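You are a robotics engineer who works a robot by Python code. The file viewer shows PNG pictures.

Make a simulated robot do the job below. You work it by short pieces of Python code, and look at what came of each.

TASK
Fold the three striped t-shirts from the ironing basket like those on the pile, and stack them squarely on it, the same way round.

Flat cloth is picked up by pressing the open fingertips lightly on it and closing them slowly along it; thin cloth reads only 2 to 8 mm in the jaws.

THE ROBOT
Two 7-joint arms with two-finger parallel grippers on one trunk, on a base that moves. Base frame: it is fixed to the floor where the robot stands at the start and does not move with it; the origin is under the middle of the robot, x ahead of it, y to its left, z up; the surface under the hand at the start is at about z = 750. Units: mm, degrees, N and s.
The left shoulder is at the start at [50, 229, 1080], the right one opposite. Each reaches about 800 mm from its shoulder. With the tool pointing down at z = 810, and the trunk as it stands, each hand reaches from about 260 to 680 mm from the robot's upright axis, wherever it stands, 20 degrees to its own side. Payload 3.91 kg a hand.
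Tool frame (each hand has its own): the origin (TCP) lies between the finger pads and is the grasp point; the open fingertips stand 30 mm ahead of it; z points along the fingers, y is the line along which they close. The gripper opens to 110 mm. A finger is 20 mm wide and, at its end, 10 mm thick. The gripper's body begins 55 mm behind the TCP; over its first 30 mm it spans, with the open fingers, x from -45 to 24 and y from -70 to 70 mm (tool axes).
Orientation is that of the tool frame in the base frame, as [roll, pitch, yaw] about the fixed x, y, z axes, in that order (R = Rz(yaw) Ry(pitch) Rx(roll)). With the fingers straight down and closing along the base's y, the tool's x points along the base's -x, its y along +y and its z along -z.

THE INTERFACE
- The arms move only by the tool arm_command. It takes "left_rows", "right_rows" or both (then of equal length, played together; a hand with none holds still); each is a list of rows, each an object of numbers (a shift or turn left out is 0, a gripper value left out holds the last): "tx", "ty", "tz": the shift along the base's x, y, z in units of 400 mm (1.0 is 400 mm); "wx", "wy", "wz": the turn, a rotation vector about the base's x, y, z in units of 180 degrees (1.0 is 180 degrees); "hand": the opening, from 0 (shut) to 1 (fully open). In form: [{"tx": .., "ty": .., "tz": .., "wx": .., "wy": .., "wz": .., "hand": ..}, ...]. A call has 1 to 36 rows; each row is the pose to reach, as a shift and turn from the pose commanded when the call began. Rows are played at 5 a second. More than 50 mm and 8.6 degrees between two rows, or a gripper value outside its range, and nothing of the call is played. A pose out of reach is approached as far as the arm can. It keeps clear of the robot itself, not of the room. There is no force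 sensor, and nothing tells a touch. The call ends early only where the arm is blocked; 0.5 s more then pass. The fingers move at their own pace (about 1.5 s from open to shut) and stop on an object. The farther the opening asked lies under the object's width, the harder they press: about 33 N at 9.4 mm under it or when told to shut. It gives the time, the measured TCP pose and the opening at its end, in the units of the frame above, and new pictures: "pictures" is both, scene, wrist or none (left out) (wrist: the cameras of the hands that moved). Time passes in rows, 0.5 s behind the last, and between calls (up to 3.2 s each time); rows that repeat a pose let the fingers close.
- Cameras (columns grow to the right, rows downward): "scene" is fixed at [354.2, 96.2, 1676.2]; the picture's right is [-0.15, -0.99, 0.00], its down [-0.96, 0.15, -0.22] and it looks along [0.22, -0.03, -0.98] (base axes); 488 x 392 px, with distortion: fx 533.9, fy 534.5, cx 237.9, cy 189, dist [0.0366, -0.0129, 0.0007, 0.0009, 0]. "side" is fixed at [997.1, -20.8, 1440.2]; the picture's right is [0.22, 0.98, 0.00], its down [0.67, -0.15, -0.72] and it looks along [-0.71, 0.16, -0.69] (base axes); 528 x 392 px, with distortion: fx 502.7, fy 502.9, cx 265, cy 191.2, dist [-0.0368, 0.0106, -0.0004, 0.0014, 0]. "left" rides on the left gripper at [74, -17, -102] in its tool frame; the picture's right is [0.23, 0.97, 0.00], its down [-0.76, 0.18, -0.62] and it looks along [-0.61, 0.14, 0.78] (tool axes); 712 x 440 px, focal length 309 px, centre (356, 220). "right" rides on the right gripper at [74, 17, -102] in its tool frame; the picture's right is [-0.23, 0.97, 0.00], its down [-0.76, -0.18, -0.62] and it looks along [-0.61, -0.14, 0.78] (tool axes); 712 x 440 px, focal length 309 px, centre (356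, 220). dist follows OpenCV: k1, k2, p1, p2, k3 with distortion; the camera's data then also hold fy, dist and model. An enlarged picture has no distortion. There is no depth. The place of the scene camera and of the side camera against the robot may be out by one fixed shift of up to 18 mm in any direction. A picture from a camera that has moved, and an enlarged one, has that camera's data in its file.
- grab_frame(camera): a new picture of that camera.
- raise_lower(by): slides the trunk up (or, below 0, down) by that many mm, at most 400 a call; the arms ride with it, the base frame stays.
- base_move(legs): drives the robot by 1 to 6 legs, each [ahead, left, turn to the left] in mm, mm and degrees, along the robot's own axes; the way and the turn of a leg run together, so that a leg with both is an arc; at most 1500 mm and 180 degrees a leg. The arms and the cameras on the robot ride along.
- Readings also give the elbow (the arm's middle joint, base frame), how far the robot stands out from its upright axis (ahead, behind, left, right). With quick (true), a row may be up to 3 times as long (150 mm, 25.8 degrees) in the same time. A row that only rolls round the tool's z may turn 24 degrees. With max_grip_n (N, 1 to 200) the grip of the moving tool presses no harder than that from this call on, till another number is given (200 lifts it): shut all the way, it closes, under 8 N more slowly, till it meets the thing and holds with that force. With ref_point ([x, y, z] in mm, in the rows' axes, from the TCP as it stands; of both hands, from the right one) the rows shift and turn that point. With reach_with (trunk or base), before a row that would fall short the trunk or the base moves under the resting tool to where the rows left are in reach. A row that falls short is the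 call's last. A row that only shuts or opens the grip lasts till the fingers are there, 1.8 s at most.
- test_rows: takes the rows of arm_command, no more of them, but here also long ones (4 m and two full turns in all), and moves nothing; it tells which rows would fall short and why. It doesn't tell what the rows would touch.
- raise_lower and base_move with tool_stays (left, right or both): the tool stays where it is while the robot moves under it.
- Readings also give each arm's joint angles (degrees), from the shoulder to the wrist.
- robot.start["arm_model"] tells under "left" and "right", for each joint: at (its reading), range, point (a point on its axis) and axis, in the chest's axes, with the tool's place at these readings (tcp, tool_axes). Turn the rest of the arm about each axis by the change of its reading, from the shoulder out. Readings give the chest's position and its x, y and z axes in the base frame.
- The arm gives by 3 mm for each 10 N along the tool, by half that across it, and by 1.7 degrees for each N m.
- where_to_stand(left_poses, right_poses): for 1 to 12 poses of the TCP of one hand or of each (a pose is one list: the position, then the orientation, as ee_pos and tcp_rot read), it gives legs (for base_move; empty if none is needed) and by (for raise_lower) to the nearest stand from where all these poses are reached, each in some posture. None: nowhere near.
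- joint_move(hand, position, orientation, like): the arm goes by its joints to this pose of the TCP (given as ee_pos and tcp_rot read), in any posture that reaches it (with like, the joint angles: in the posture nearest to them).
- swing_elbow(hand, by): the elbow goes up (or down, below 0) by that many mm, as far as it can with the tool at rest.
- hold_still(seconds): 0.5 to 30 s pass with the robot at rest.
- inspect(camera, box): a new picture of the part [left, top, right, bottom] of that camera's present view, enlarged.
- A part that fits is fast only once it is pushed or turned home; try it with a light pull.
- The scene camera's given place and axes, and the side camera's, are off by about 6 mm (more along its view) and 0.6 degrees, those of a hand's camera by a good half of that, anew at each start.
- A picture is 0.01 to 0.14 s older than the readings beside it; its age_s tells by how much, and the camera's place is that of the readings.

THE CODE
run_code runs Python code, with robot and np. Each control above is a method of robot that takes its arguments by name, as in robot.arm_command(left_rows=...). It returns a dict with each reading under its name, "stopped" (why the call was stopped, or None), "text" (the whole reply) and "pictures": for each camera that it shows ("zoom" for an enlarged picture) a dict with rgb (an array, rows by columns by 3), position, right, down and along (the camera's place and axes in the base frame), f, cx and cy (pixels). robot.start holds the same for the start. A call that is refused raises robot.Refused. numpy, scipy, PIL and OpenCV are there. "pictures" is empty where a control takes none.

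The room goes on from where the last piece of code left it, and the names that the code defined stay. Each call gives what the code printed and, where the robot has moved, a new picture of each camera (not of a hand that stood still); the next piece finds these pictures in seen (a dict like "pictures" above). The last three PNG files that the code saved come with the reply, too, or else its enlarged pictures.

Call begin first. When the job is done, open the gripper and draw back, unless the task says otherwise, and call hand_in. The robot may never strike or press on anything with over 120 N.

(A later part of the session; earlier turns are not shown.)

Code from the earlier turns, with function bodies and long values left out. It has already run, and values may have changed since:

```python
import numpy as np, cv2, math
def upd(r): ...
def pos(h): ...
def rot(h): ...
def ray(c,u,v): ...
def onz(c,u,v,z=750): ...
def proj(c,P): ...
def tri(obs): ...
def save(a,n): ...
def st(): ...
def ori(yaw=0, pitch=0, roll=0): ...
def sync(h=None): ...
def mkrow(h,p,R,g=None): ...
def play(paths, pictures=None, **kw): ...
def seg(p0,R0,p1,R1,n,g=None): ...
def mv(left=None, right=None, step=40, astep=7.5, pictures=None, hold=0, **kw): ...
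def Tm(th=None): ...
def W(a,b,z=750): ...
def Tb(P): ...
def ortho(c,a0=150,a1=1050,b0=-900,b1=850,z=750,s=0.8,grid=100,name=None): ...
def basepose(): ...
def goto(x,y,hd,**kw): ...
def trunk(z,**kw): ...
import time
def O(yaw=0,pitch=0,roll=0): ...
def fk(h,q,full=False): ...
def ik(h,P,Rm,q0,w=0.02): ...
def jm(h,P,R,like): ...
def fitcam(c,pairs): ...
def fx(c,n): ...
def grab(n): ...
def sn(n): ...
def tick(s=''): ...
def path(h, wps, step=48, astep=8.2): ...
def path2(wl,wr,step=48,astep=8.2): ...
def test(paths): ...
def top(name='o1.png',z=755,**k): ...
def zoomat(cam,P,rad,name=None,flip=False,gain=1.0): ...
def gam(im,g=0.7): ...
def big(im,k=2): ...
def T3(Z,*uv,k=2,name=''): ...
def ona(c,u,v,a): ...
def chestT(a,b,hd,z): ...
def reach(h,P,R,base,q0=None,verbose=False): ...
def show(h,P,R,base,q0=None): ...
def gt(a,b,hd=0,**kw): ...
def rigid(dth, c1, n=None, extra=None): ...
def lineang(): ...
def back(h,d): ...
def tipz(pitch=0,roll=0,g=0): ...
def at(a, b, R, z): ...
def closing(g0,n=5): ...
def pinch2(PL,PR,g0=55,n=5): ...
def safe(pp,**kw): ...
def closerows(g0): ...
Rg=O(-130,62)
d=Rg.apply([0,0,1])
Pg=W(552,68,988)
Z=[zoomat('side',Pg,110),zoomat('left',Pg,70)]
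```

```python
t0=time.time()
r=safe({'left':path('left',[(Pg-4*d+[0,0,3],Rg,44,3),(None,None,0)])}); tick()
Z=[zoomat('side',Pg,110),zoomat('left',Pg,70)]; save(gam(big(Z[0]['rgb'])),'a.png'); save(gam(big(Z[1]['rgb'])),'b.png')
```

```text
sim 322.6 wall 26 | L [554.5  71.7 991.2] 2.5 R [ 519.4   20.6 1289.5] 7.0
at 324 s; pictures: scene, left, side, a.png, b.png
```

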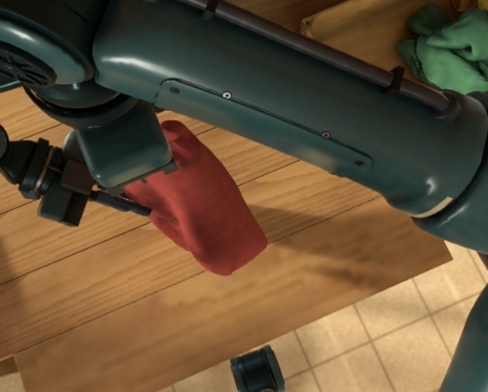

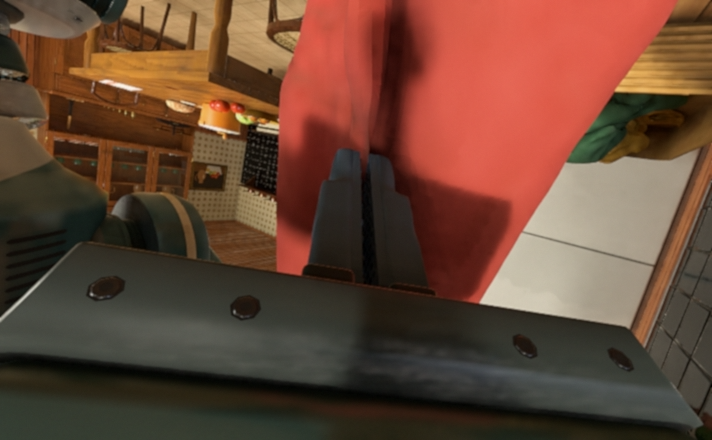

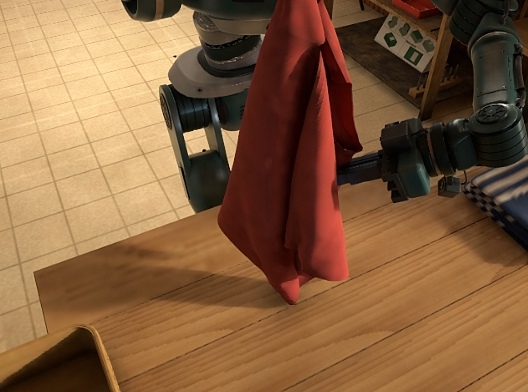

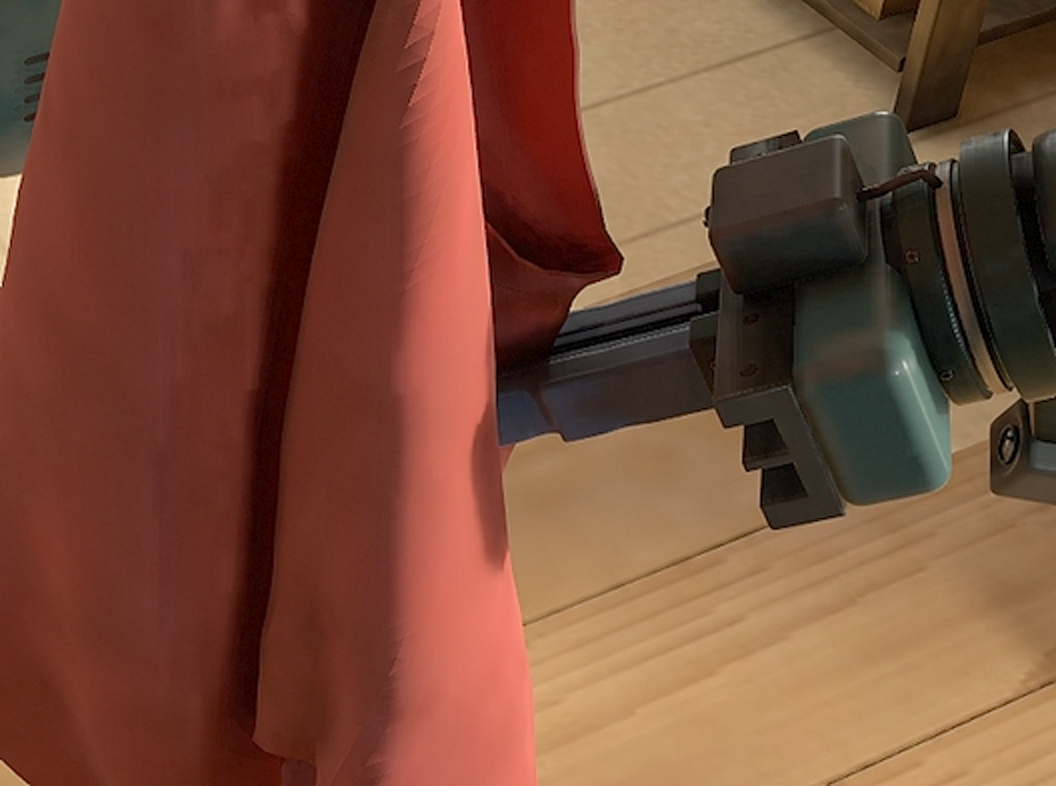

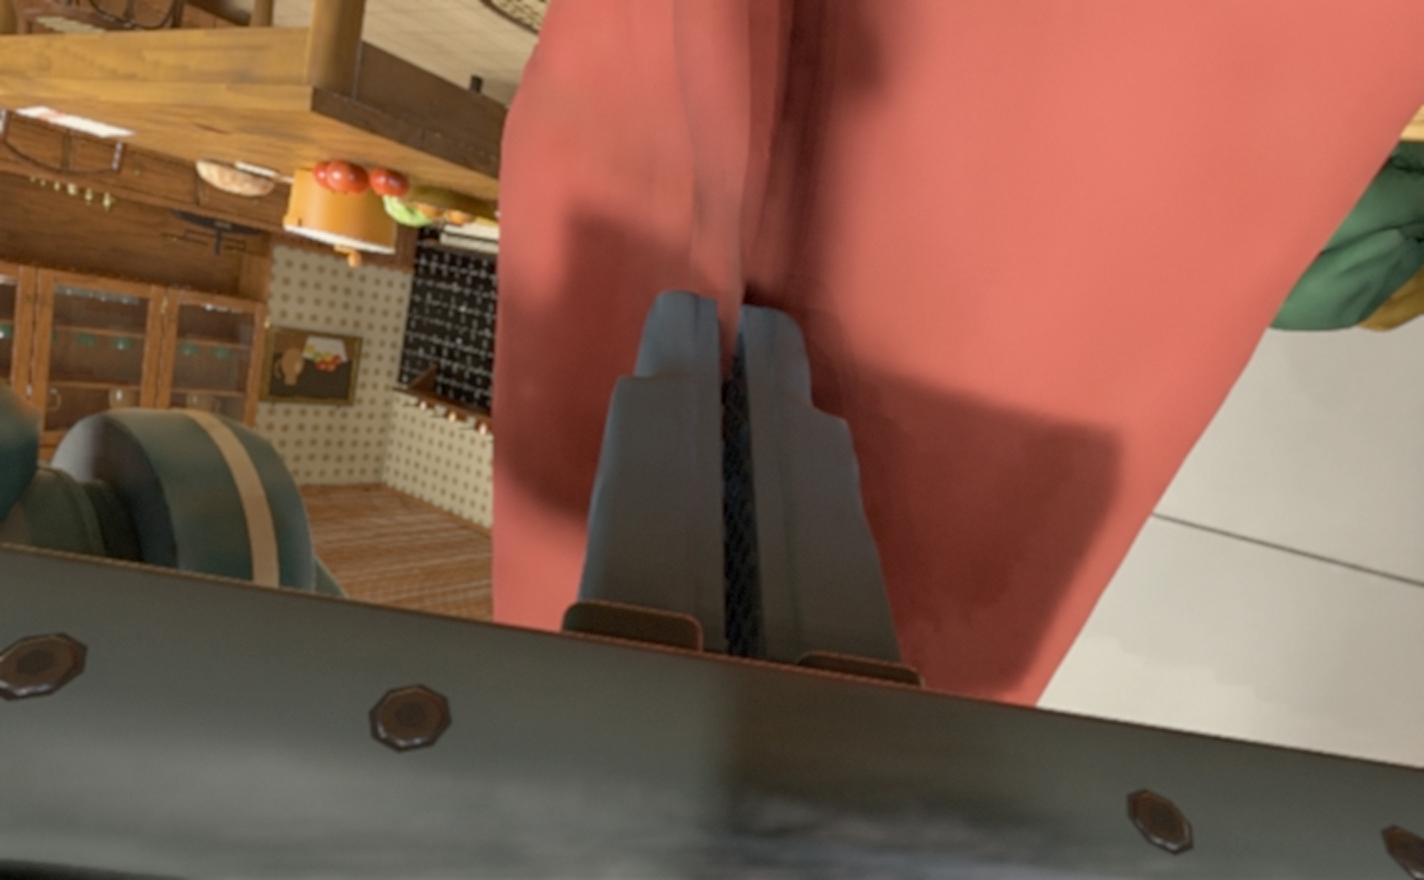

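```python
t0=time.time()
pp=path2([(W(520,170,1120),O(-110,30),0),(W(500,150,1270),O(-90,0),0)],[(W(510,-70,1260),O(-60,0),0),(W(500,-110,1170),O(-30,0),0)],astep=8.4)
r=safe(pp,pictures='scene'); tick(); save(grab('side')['rgb'],'c.png')
r=safe({'right':path('right',[(W(500,-80,1130),None,0),(None,None,60),(W(480,-170,1160),O(20,20),60),(W(470,-170,1110),O(80,55),60)],astep=8.4)}); tick()
Z=[zoomat('scene',W(500,100,1100),170),zoomat('side',W(500,100,1030),230),zoomat('right',W(500,100,1080),190)]
save(gam(big(Z[1]['rgb'])),'a.png');save(gam(big(Z[2]['rgb'])),'b.png')
```

```text
sim 326.5 wall 21 | L [ 502.8  150.6 1268.4] 2.6 R [ 499.1 -108.1 1169. ] 7.4
 sim 332.2 wall 64 | L [ 502.3  150.6 1269.9] 2.6 R [ 471.  -169.  1108.6] 60.0
at 333 s; pictures: scene, right, left, side, c.png, a.png, b.png
```

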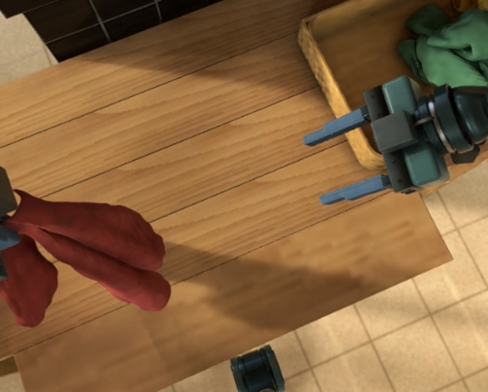

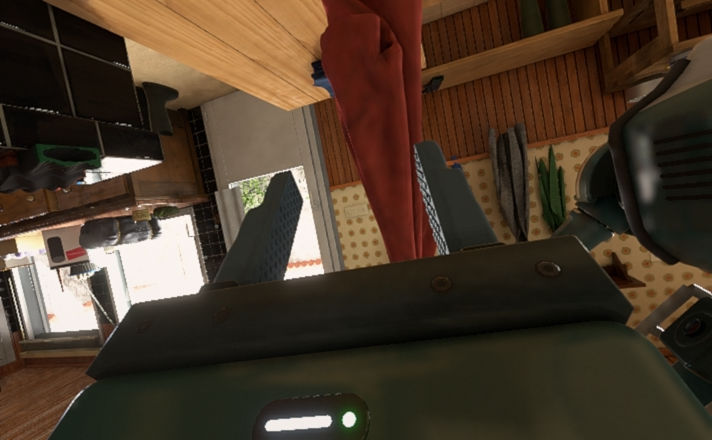

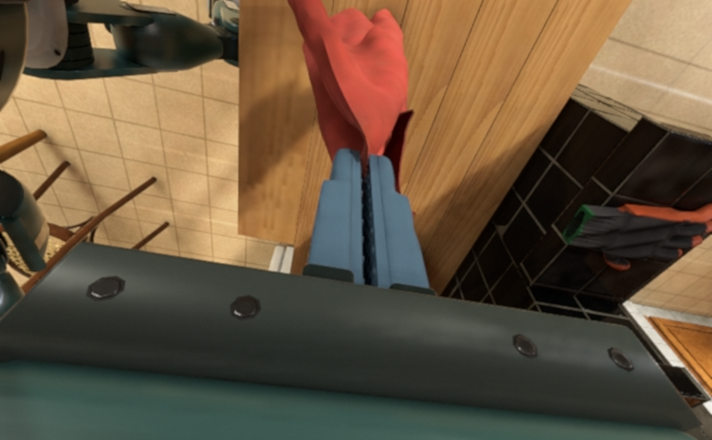

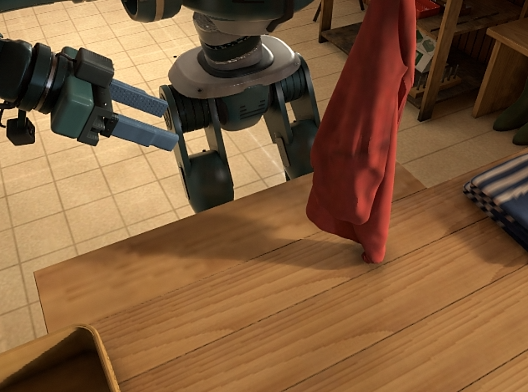

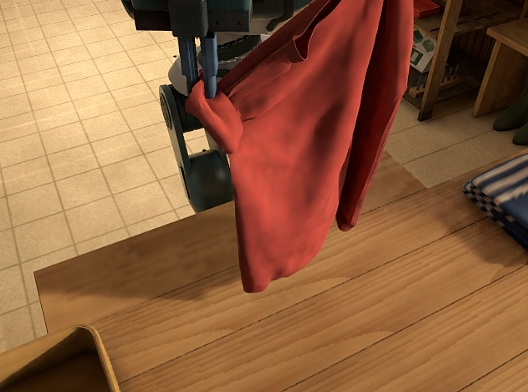

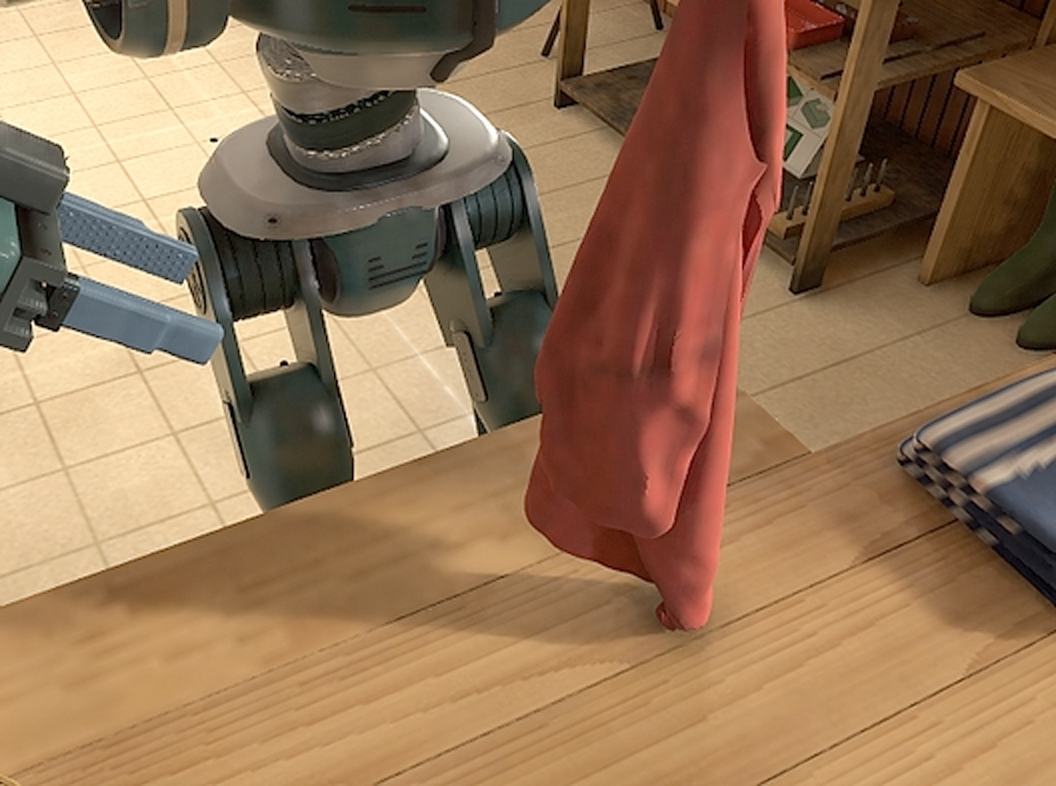

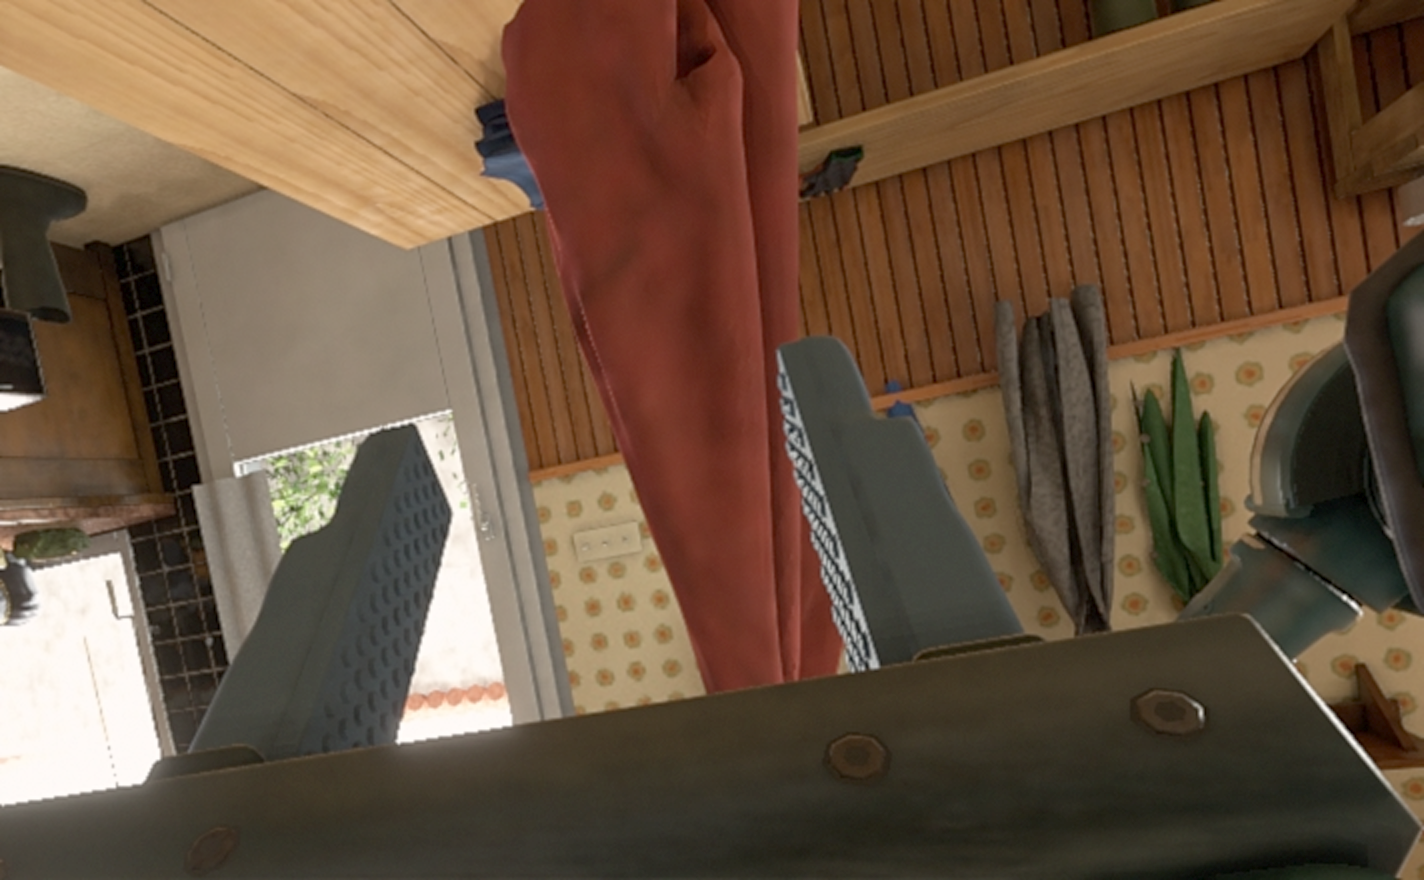

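```python
t0=time.time()
T3(Z,None,(765,165),(575,290),name='neck low')
T3(Z,None,(692,420),(508,90),name='sh')
T3(Z,None,(540,370),(735,65),name='armpit')
st()
r=safe({'left':path('left',[(W(480,150,1300),O(-150,0),0),(W(470,150,1300),O(-215,0),0)],astep=7)}); tick()
r=safe({'right':path('right',[(W(500,-150,1120),O(85,55),60)])}); tick()
Z=[zoomat('scene',W(500,100,1100),170),zoomat('side',W(500,100,1030),230),zoomat('right',W(500,100,1080),190)]
save(gam(big(Z[0]['rgb'])),'c.png');save(gam(big(Z[1]['rgb'])),'a.png');save(gam(big(Z[2]['rgb'])),'b.png')
```

```text
neck low [ 538.1  157.6 1049.5] [65.2 65.2]
sh [553.3 124.1 928. ] [30.4 30.4]
armpit [458.3  78.4 946.7] [6.5 6.5]
clock 332.2
left_ee_pos [446.2, 275.5, 1269.9]
left_tcp_rot [-179.6, -0.1, 105.0]
left_opening 2.6
left_joint angles [131.2, 7.2, -94.0, 68.0, 128.5, -106.0, -25.1]
left_elbow [250.7, 479.1, 1364.1]
right_ee_pos [498.7, -41.3, 1108.6]
right_tcp_rot [180.0, 55.2, -85.0]
right_opening 60.0
right_joint angles [112.5, 89.9, -102.6, 105.7, 142.6, -74.9, -66.7]
right_elbow [249.3, -331.7, 1168.2]
robot x, y, heading [43.5, 169.9, 15.1]
chest position [41.0, 169.1, 1162.0]
trunk travel left (down, up) [-384.0, 119.0]
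 sim 336.7 wall 33 | L [ 470.9  150.5 1298.8] 2.6 R [ 470.9 -168.9 1108.8] 60.0
 sim 337.9 wall 46 | L [ 470.5  150.  1298.8] 2.6 R [ 500.8 -148.  1118. ] 60.0
at 340 s; pictures: scene, right, left, side, c.png, a.png, b.png
```

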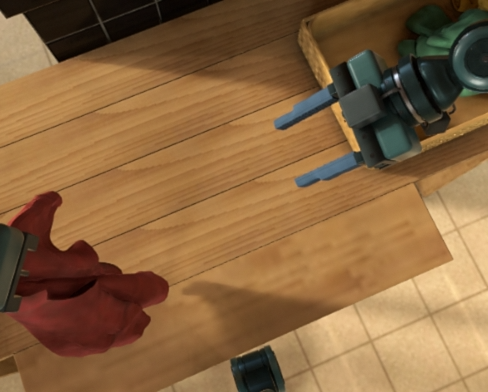

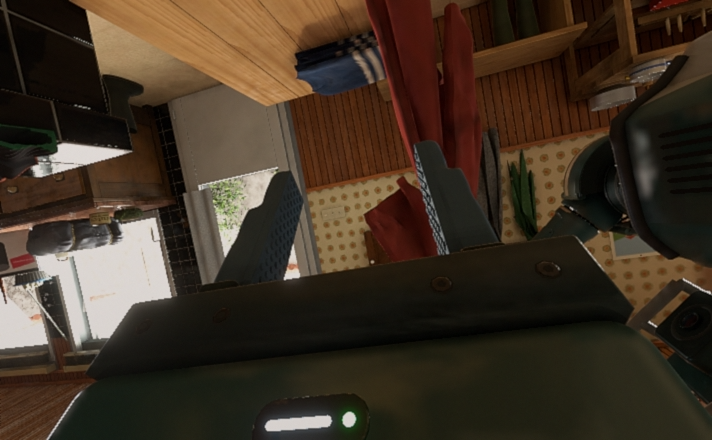

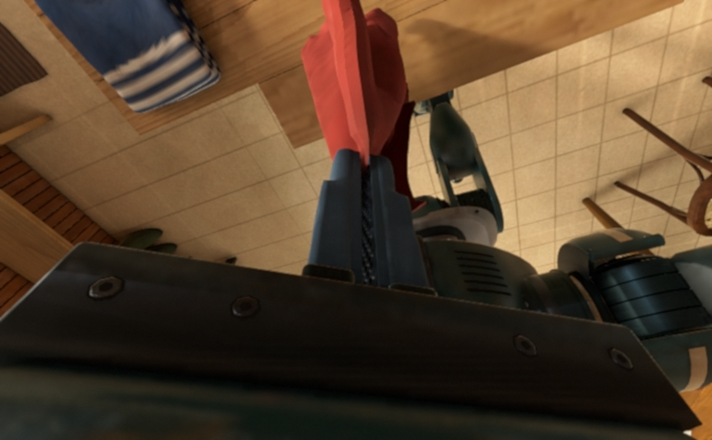

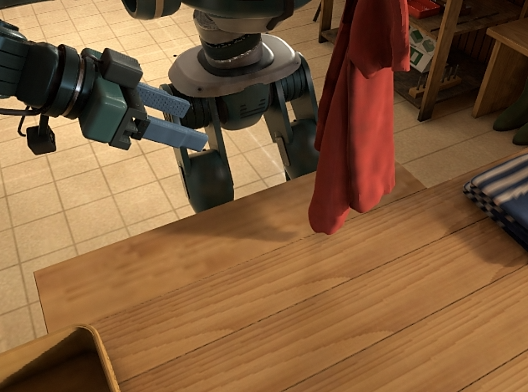

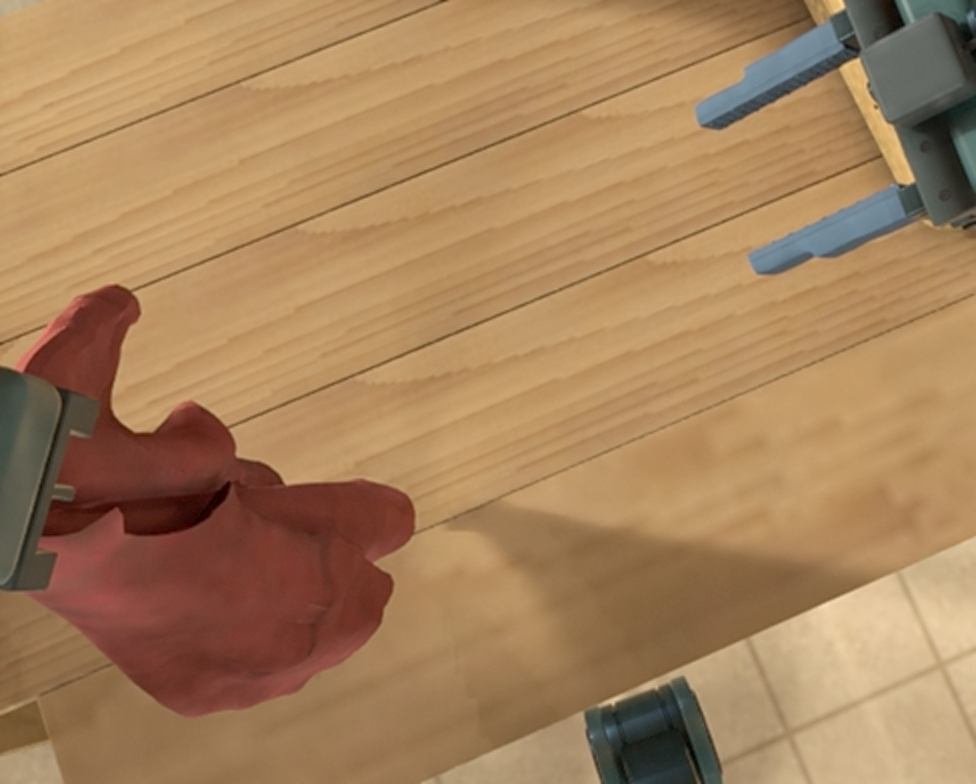

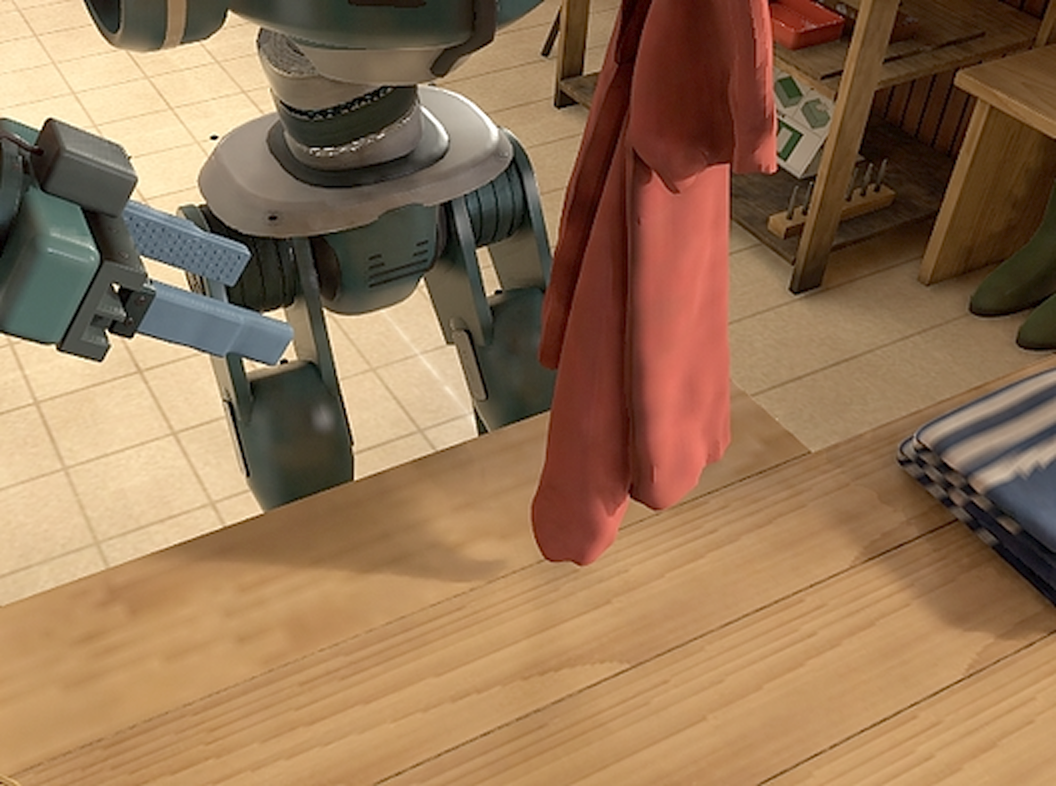

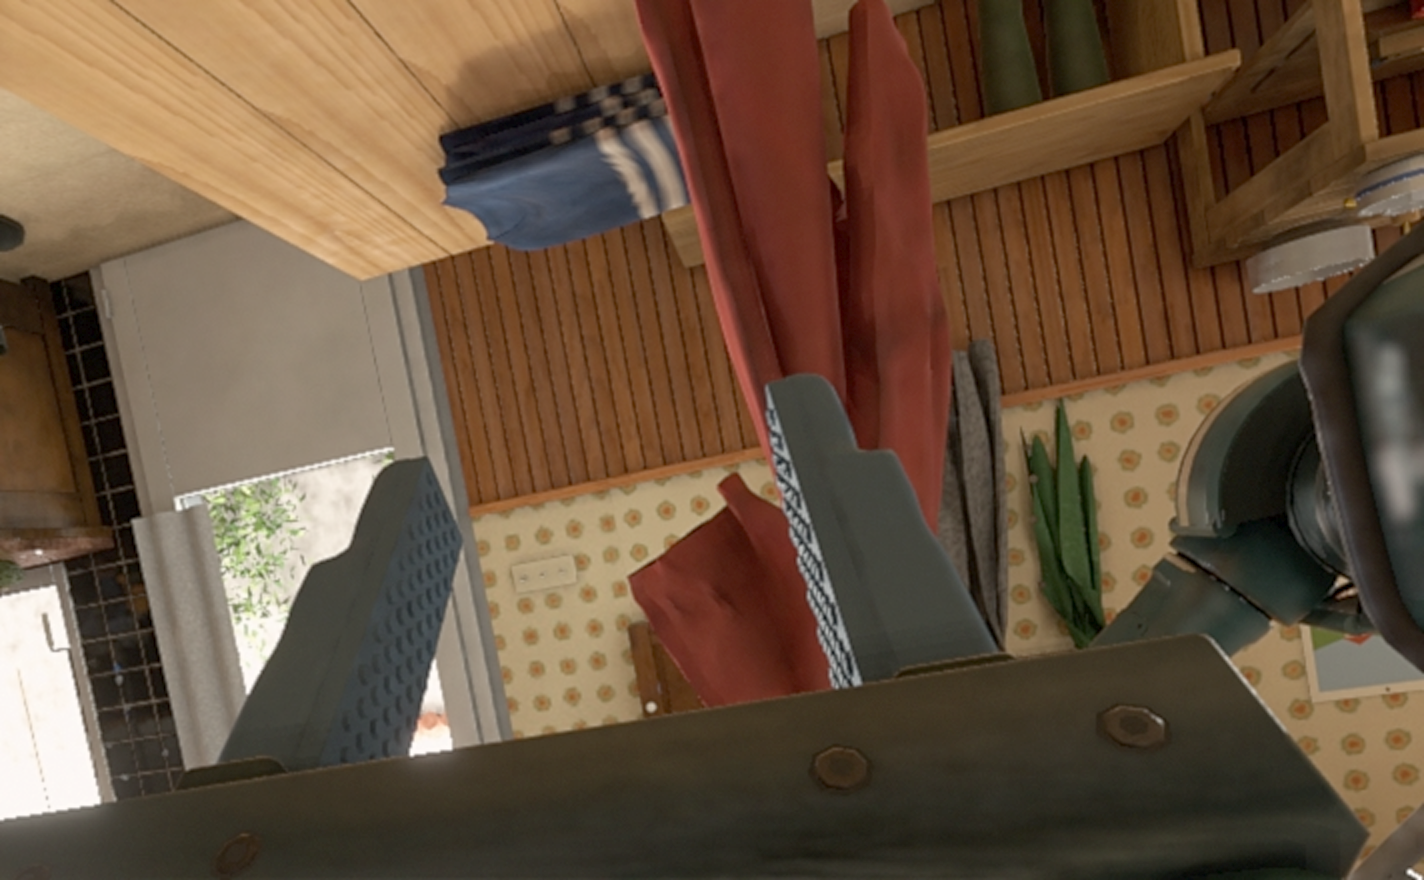

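```python
t0=time.time()
T3(Z,(388,580),(545,362),(870,5),name='tip')
for uv,zs in [((120,510),(1200,1220)),((230,485),(1100,1120)),((290,520),(1040,1060)),((330,540),(990,1010)),((185,712),(1000,1050))]:
    print(uv,[Tb(onz(Z[0],uv[0]/2,uv[1]/2,z)) for z in zs])
r=safe({'right':path('right',[(W(490,-30,1080),O(112,80),50)],astep=8)}); tick()
Z=[zoomat('scene',W(450,100,1080),120),zoomat('side',W(450,100,1030),200),zoomat('right',W(450,100,1060),130)]
save(gam(big(Z[0]['rgb'])),'c.png');save(gam(big(Z[1]['rgb'])),'a.png');save(gam(big(Z[2]['rgb'])),'b.png')
```

```text
tip [413.9 108.8 919.6] [4.9 3.8 6.9]
(120, 510) [array([ 459.7,  144.8, 1200. ]), array([ 455.9,  138.8, 1220. ])]
(230, 485) [array([ 470. ,  128.6, 1100. ]), array([ 466.5,  124.1, 1120. ])]
(290, 520) [array([ 454.1,  121.8, 1040. ]), array([ 451.4,  118. , 1060. ])]
(330, 540) [array([443.6, 116.4, 990. ]), array([ 441.4,  113. , 1010. ])]
(185, 712) [array([ 394.3,  207.7, 1000. ]), array([ 392.4,  192.5, 1050. ])]
 sim 341.2 wall 19 | L [ 470.9  150.4 1298.7] 2.6 R [ 494.1  -32.  1079.8] 50.0
at 343 s; pictures: scene, right, side, c.png, a.png, b.png
```

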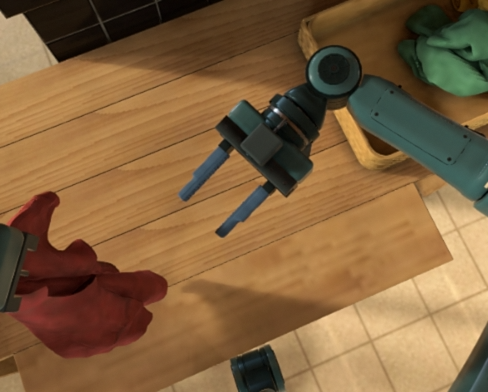

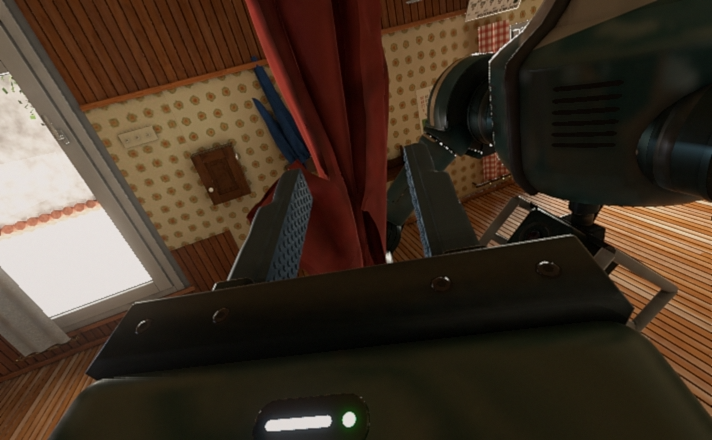

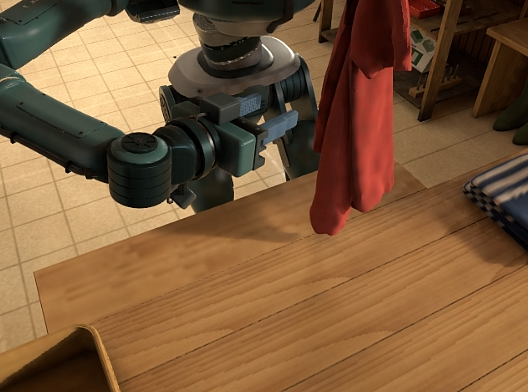

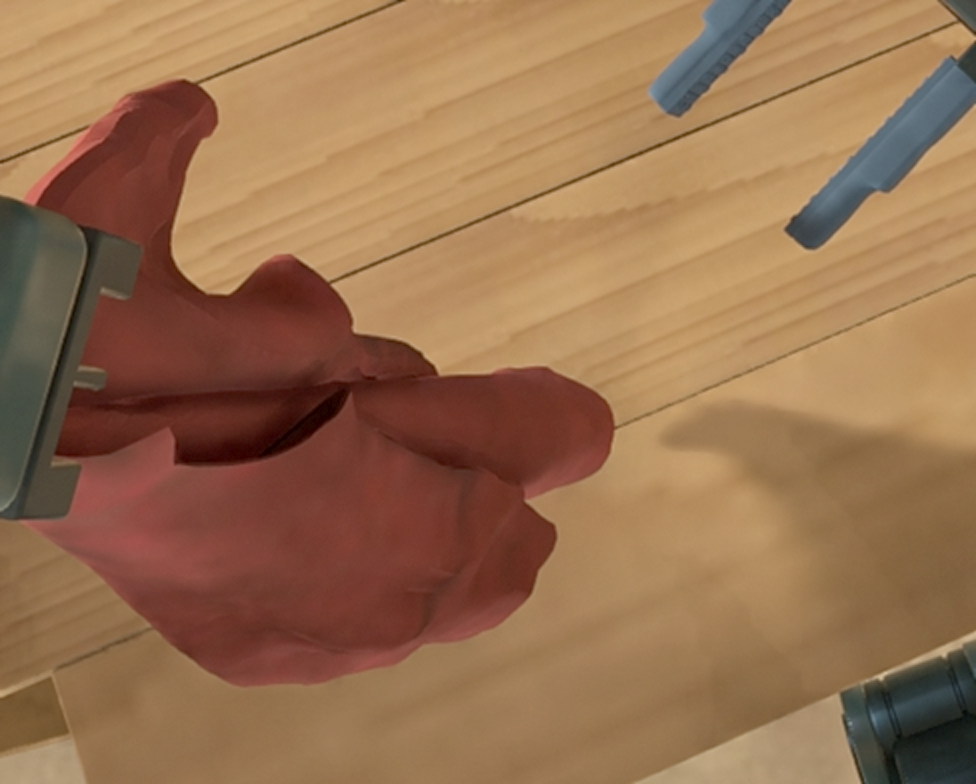

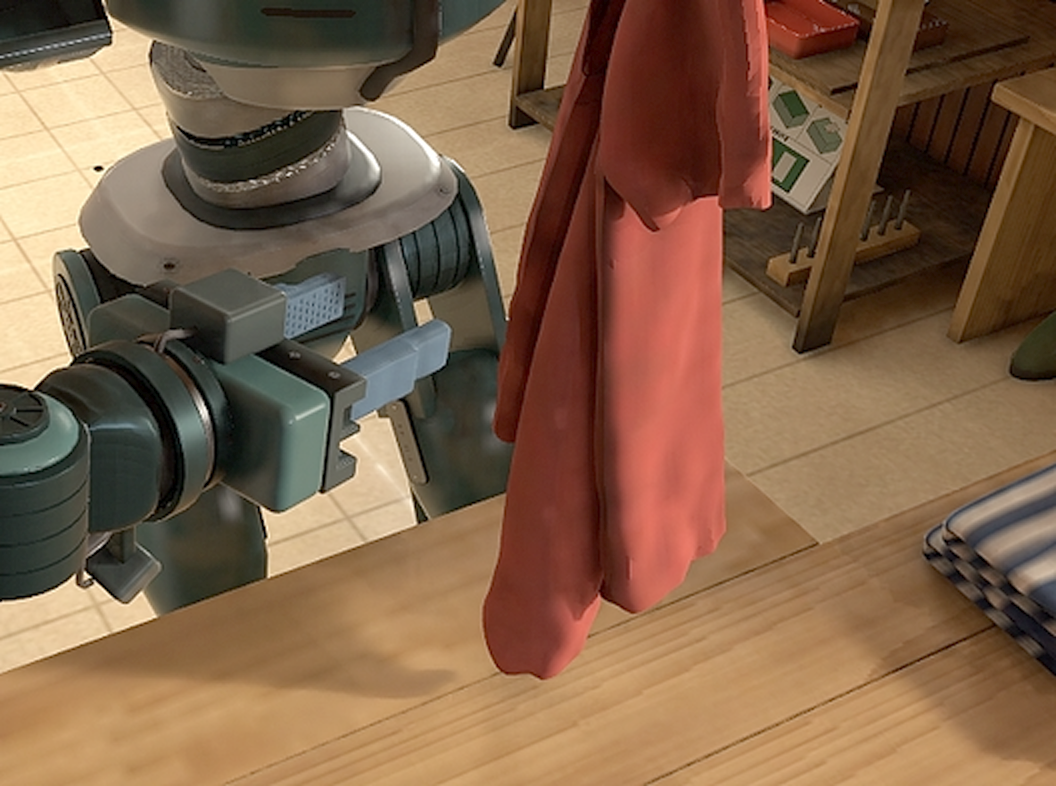

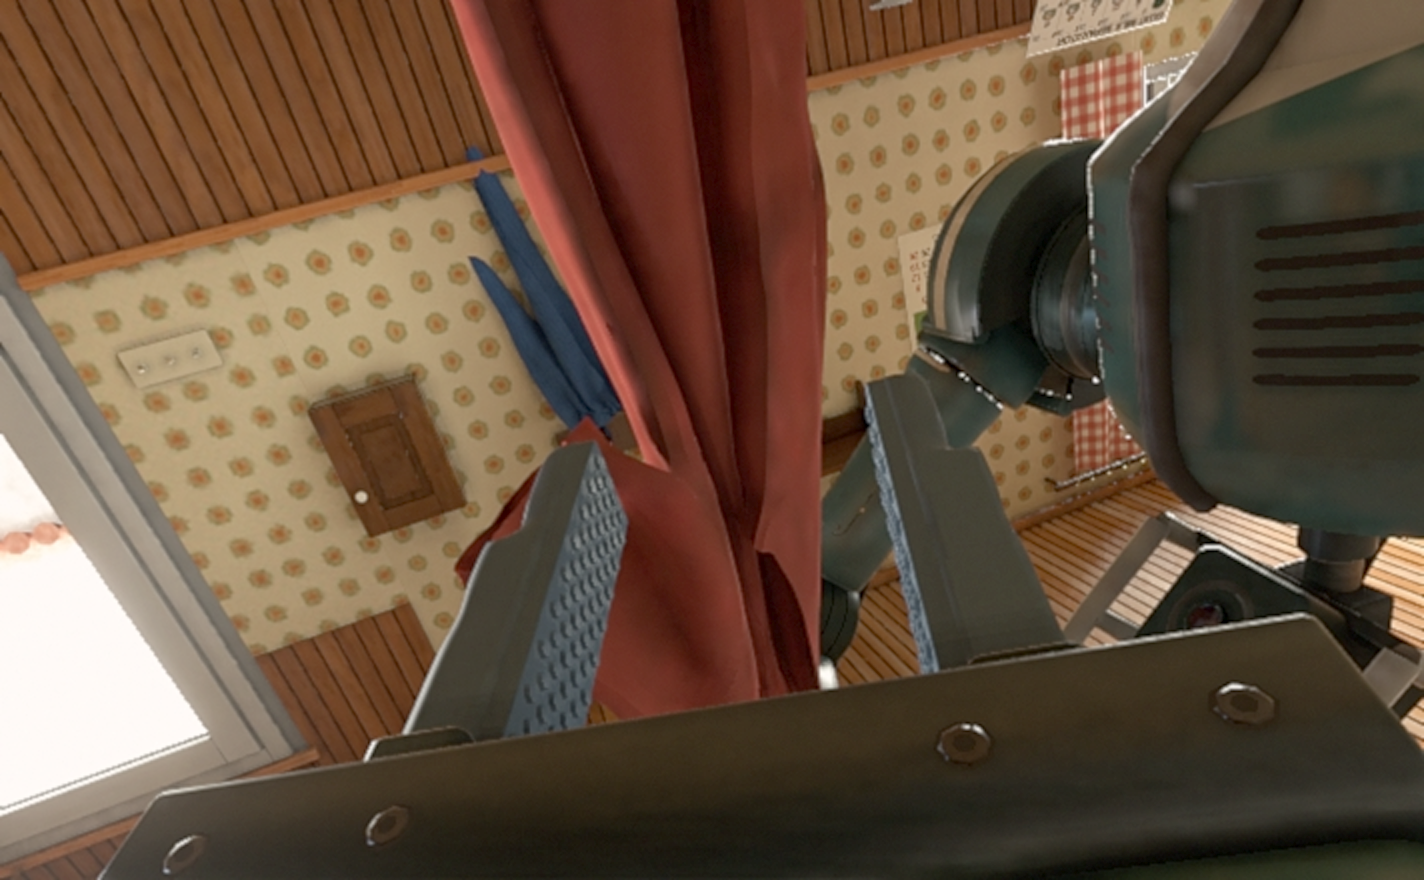

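```python
t0=time.time()
N=T3(Z,(350,390),None,(757,545),name='neck low')
def curve(Za,pa,Zb,pbs,k=2):
    pbs=np.array(pbs,float); c=np.concatenate([np.linspace(pbs[i],pbs[i+1],20) for i in range(len(pbs)-1)])
    res=[tri([(Za,pa[0]/k,pa[1]/k),(Zb,u/k,v/k)]) for u,v in c]; X,e=min(res,key=lambda t:t[1][0]); print(pa,Tb(X),round(e[0],1)); return Tb(X)
for p in [(765,480),(770,400),(768,320),(757,200)]:
    curve(Z[2],p,Z[0],[(350,390),(365,420),(400,442),(440,465),(490,472),(525,495)])
```

```text
neck low [ 452.3  114.1 1152.5] [0.6 0.6]
(765, 480) [ 443.   115.2 1130. ] 0.0
(770, 400) [ 435.8  112.9 1102.3] 0.1
(768, 320) [ 431.4  110.7 1076.4] 0.1
(757, 200) [ 428.7  106.8 1041.3] 0.0
at 343 s; pictures: none, as the robot has not moved
```

```python
t0=time.time()
Rg=O(115,80); d=Rg.apply([0,0,1]); Pg=W(434,112,1092)
r=safe({'right':path('right',[(Pg-70*d,Rg,46),(Pg-4*d,Rg,46,4)])},pictures='both'); tick()
save(np.hstack([r['pictures']['right']['rgb'][:392],r['pictures']['scene']['rgb']]),'a.png')
r=safe({'right':path('right',[(None,None,0)])}); tick()
Z=[zoomat('right',Pg,70)]; save(gam(big(Z[0]['rgb'])),'b.png')
```

```text
sim 344.2 wall 19 | L [ 471.2  150.4 1298.6] 2.6 R [ 434.7  109.7 1090.7] 45.8
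 sim 350.3 wall 76 | L [ 471.1  150.4 1298.6] 2.6 R [ 435.1  110.  1090.7] 4.2
at 350 s; pictures: scene, right, side, a.png, b.png
```

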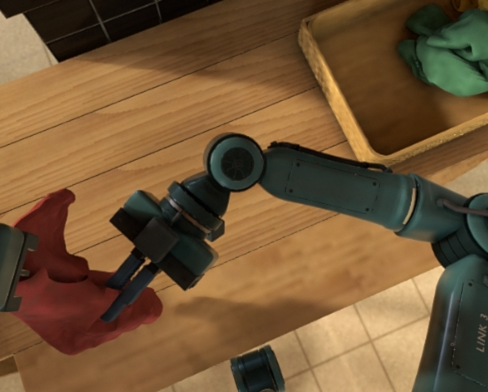

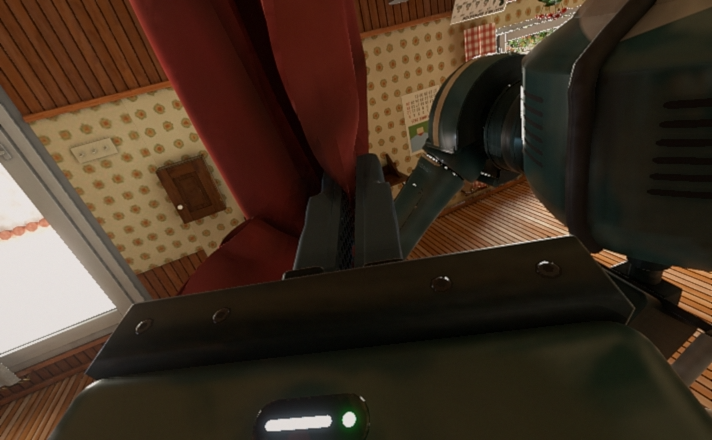

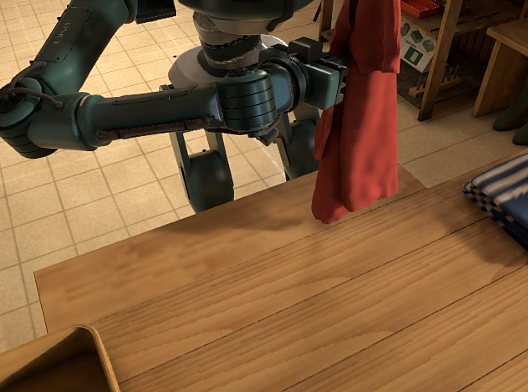

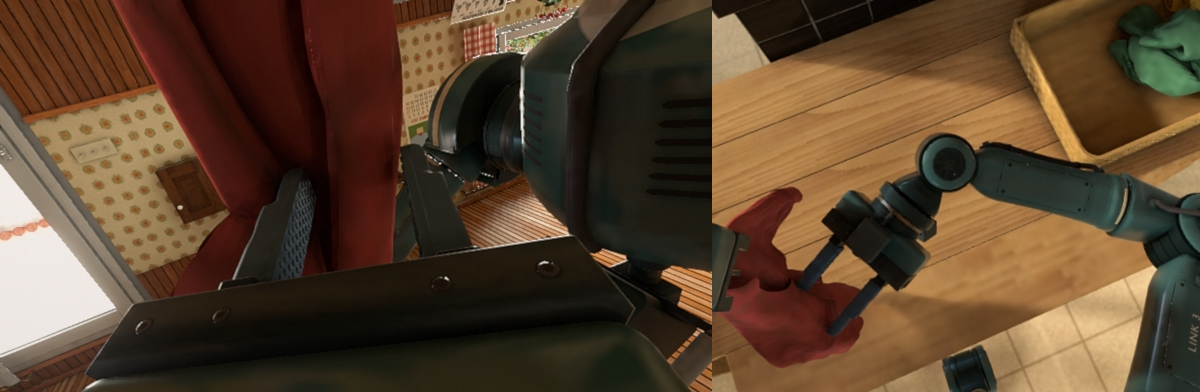

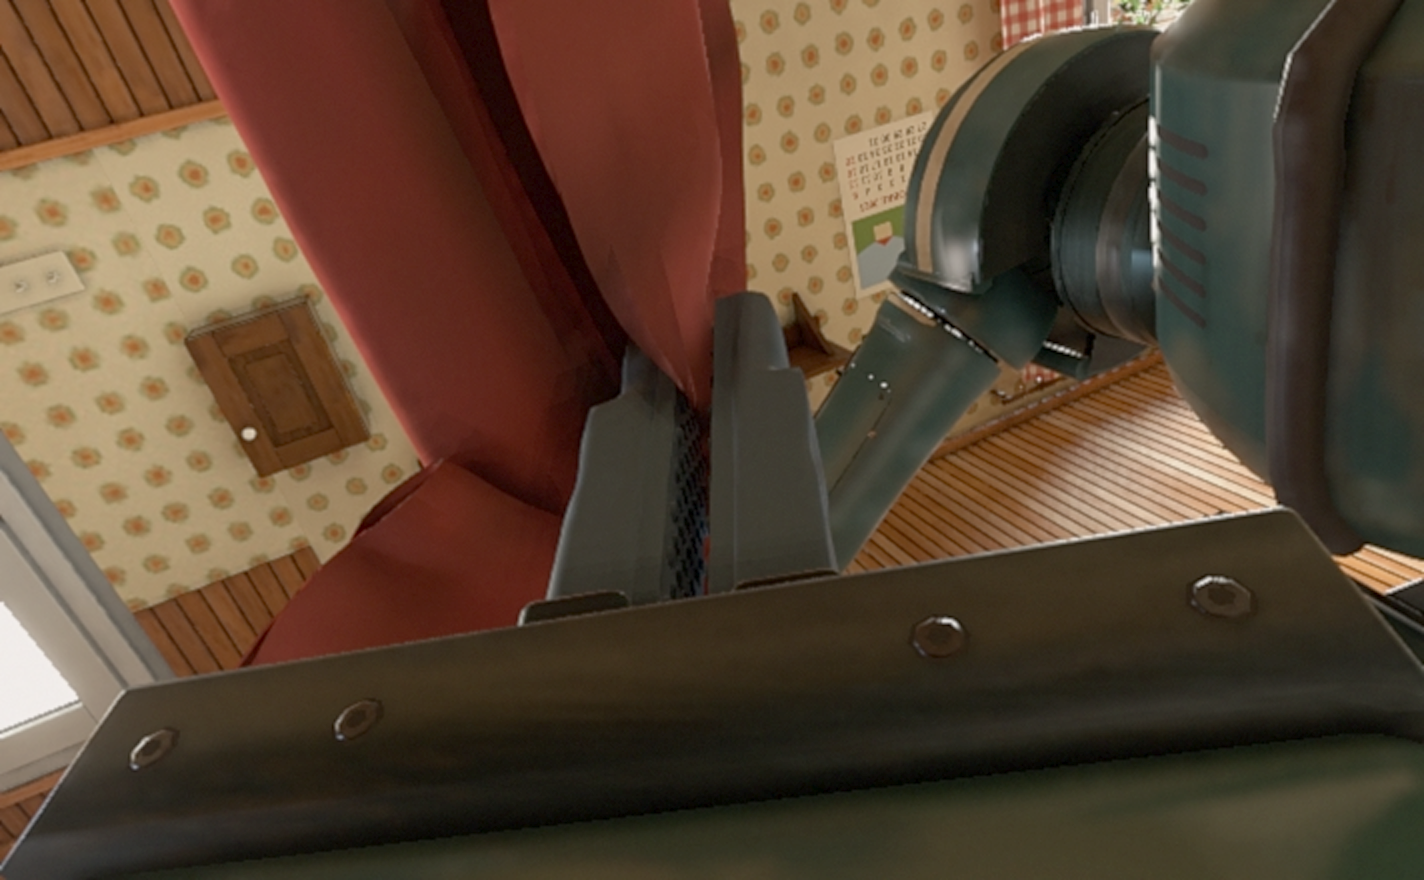

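```python
t0=time.time()
pp=path2([(W(540,170,1270),O(-205,0),0),(W(620,200,1240),O(-190,-5),0),(W(650,215,1230),O(-180,-10),0)],
         [(W(505,20,1165),O(85,50),0),(W(475,80,1215),O(40,20),0),(W(450,215,1230),O(0,10),0)],astep=8.4)
r=safe(pp); tick(); st()
```

```text
sim 354.5 wall 42 | L [ 648.8  214.8 1228.9] 2.6 R [ 451.8  216.1 1230.1] 3.8
clock 354.5
left_ee_pos [571.1, 375.4, 1228.9]
left_tcp_rot [-179.9, -10.3, 15.0]
left_opening 2.6
left_joint angles [121.9, 7.1, -99.7, 50.0, 110.8, -98.6, -137.4]
left_elbow [281.0, 491.7, 1325.4]
right_ee_pos [380.5, 325.7, 1230.1]
right_tcp_rot [-179.8, 10.2, -165.0]
right_opening 3.8
right_joint angles [128.4, 3.7, -86.1, 84.2, 117.7, -98.2, 83.4]
right_elbow [381.7, 26.4, 1358.8]
robot x, y, heading [43.5, 169.9, 15.1]
chest position [41.4, 169.6, 1163.9]
trunk travel left (down, up) [-384.0, 119.0]
at 355 s; pictures: scene, right, left, side
```

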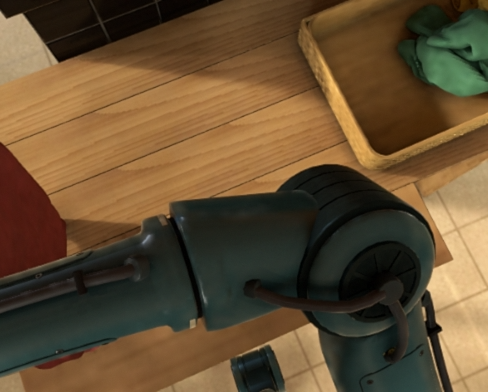

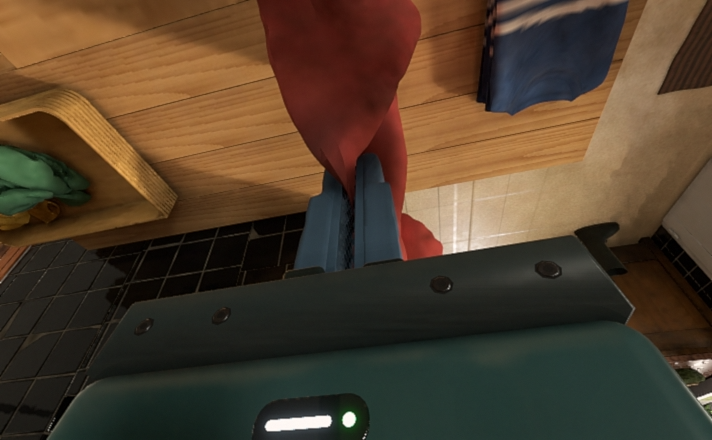

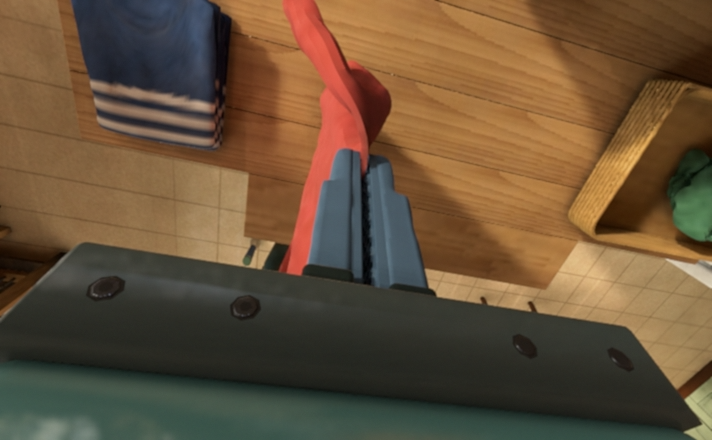

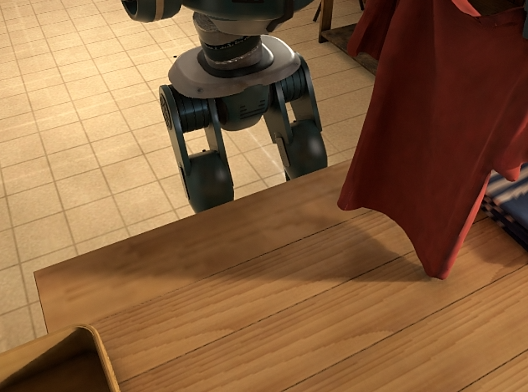

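```python
t0=time.time()
def LR(b,z,ro=0,ac=548,half=101,g=0,pl=-10,pr=8):
    return (W(ac+half,b,z),O(-180,pl,-ro*0.6),g),(W(ac-half,b,z),O(0,pr,ro),g)
def both(lst,**kw):
    return path2([x[0] for x in lst],[x[1] for x in lst],**kw)
r=safe(both([LR(275,1240),LR(275,1240),LR(275,1240),LR(262,1205),LR(225,1175,5),LR(90,1050,10)],step=30)); tick()
save(grab('side')['rgb'],'a.png')
gt(84,-15,0,tool_stays='both'); tick()
```

```text
sim 362.6 wall 63 | L [ 650.7   90.7 1048.3] 2.6 R [ 449.2   91.  1046.6] 3.8
base [80.8  9.9 14.7] table [ 80.6 -11.3]
 sim 367.2 wall 113 | L [ 651.7   92.1 1050. ] 2.6 R [ 449.    92.4 1047.1] 3.8
at 368 s; pictures: scene, right, left, side, a.png
```

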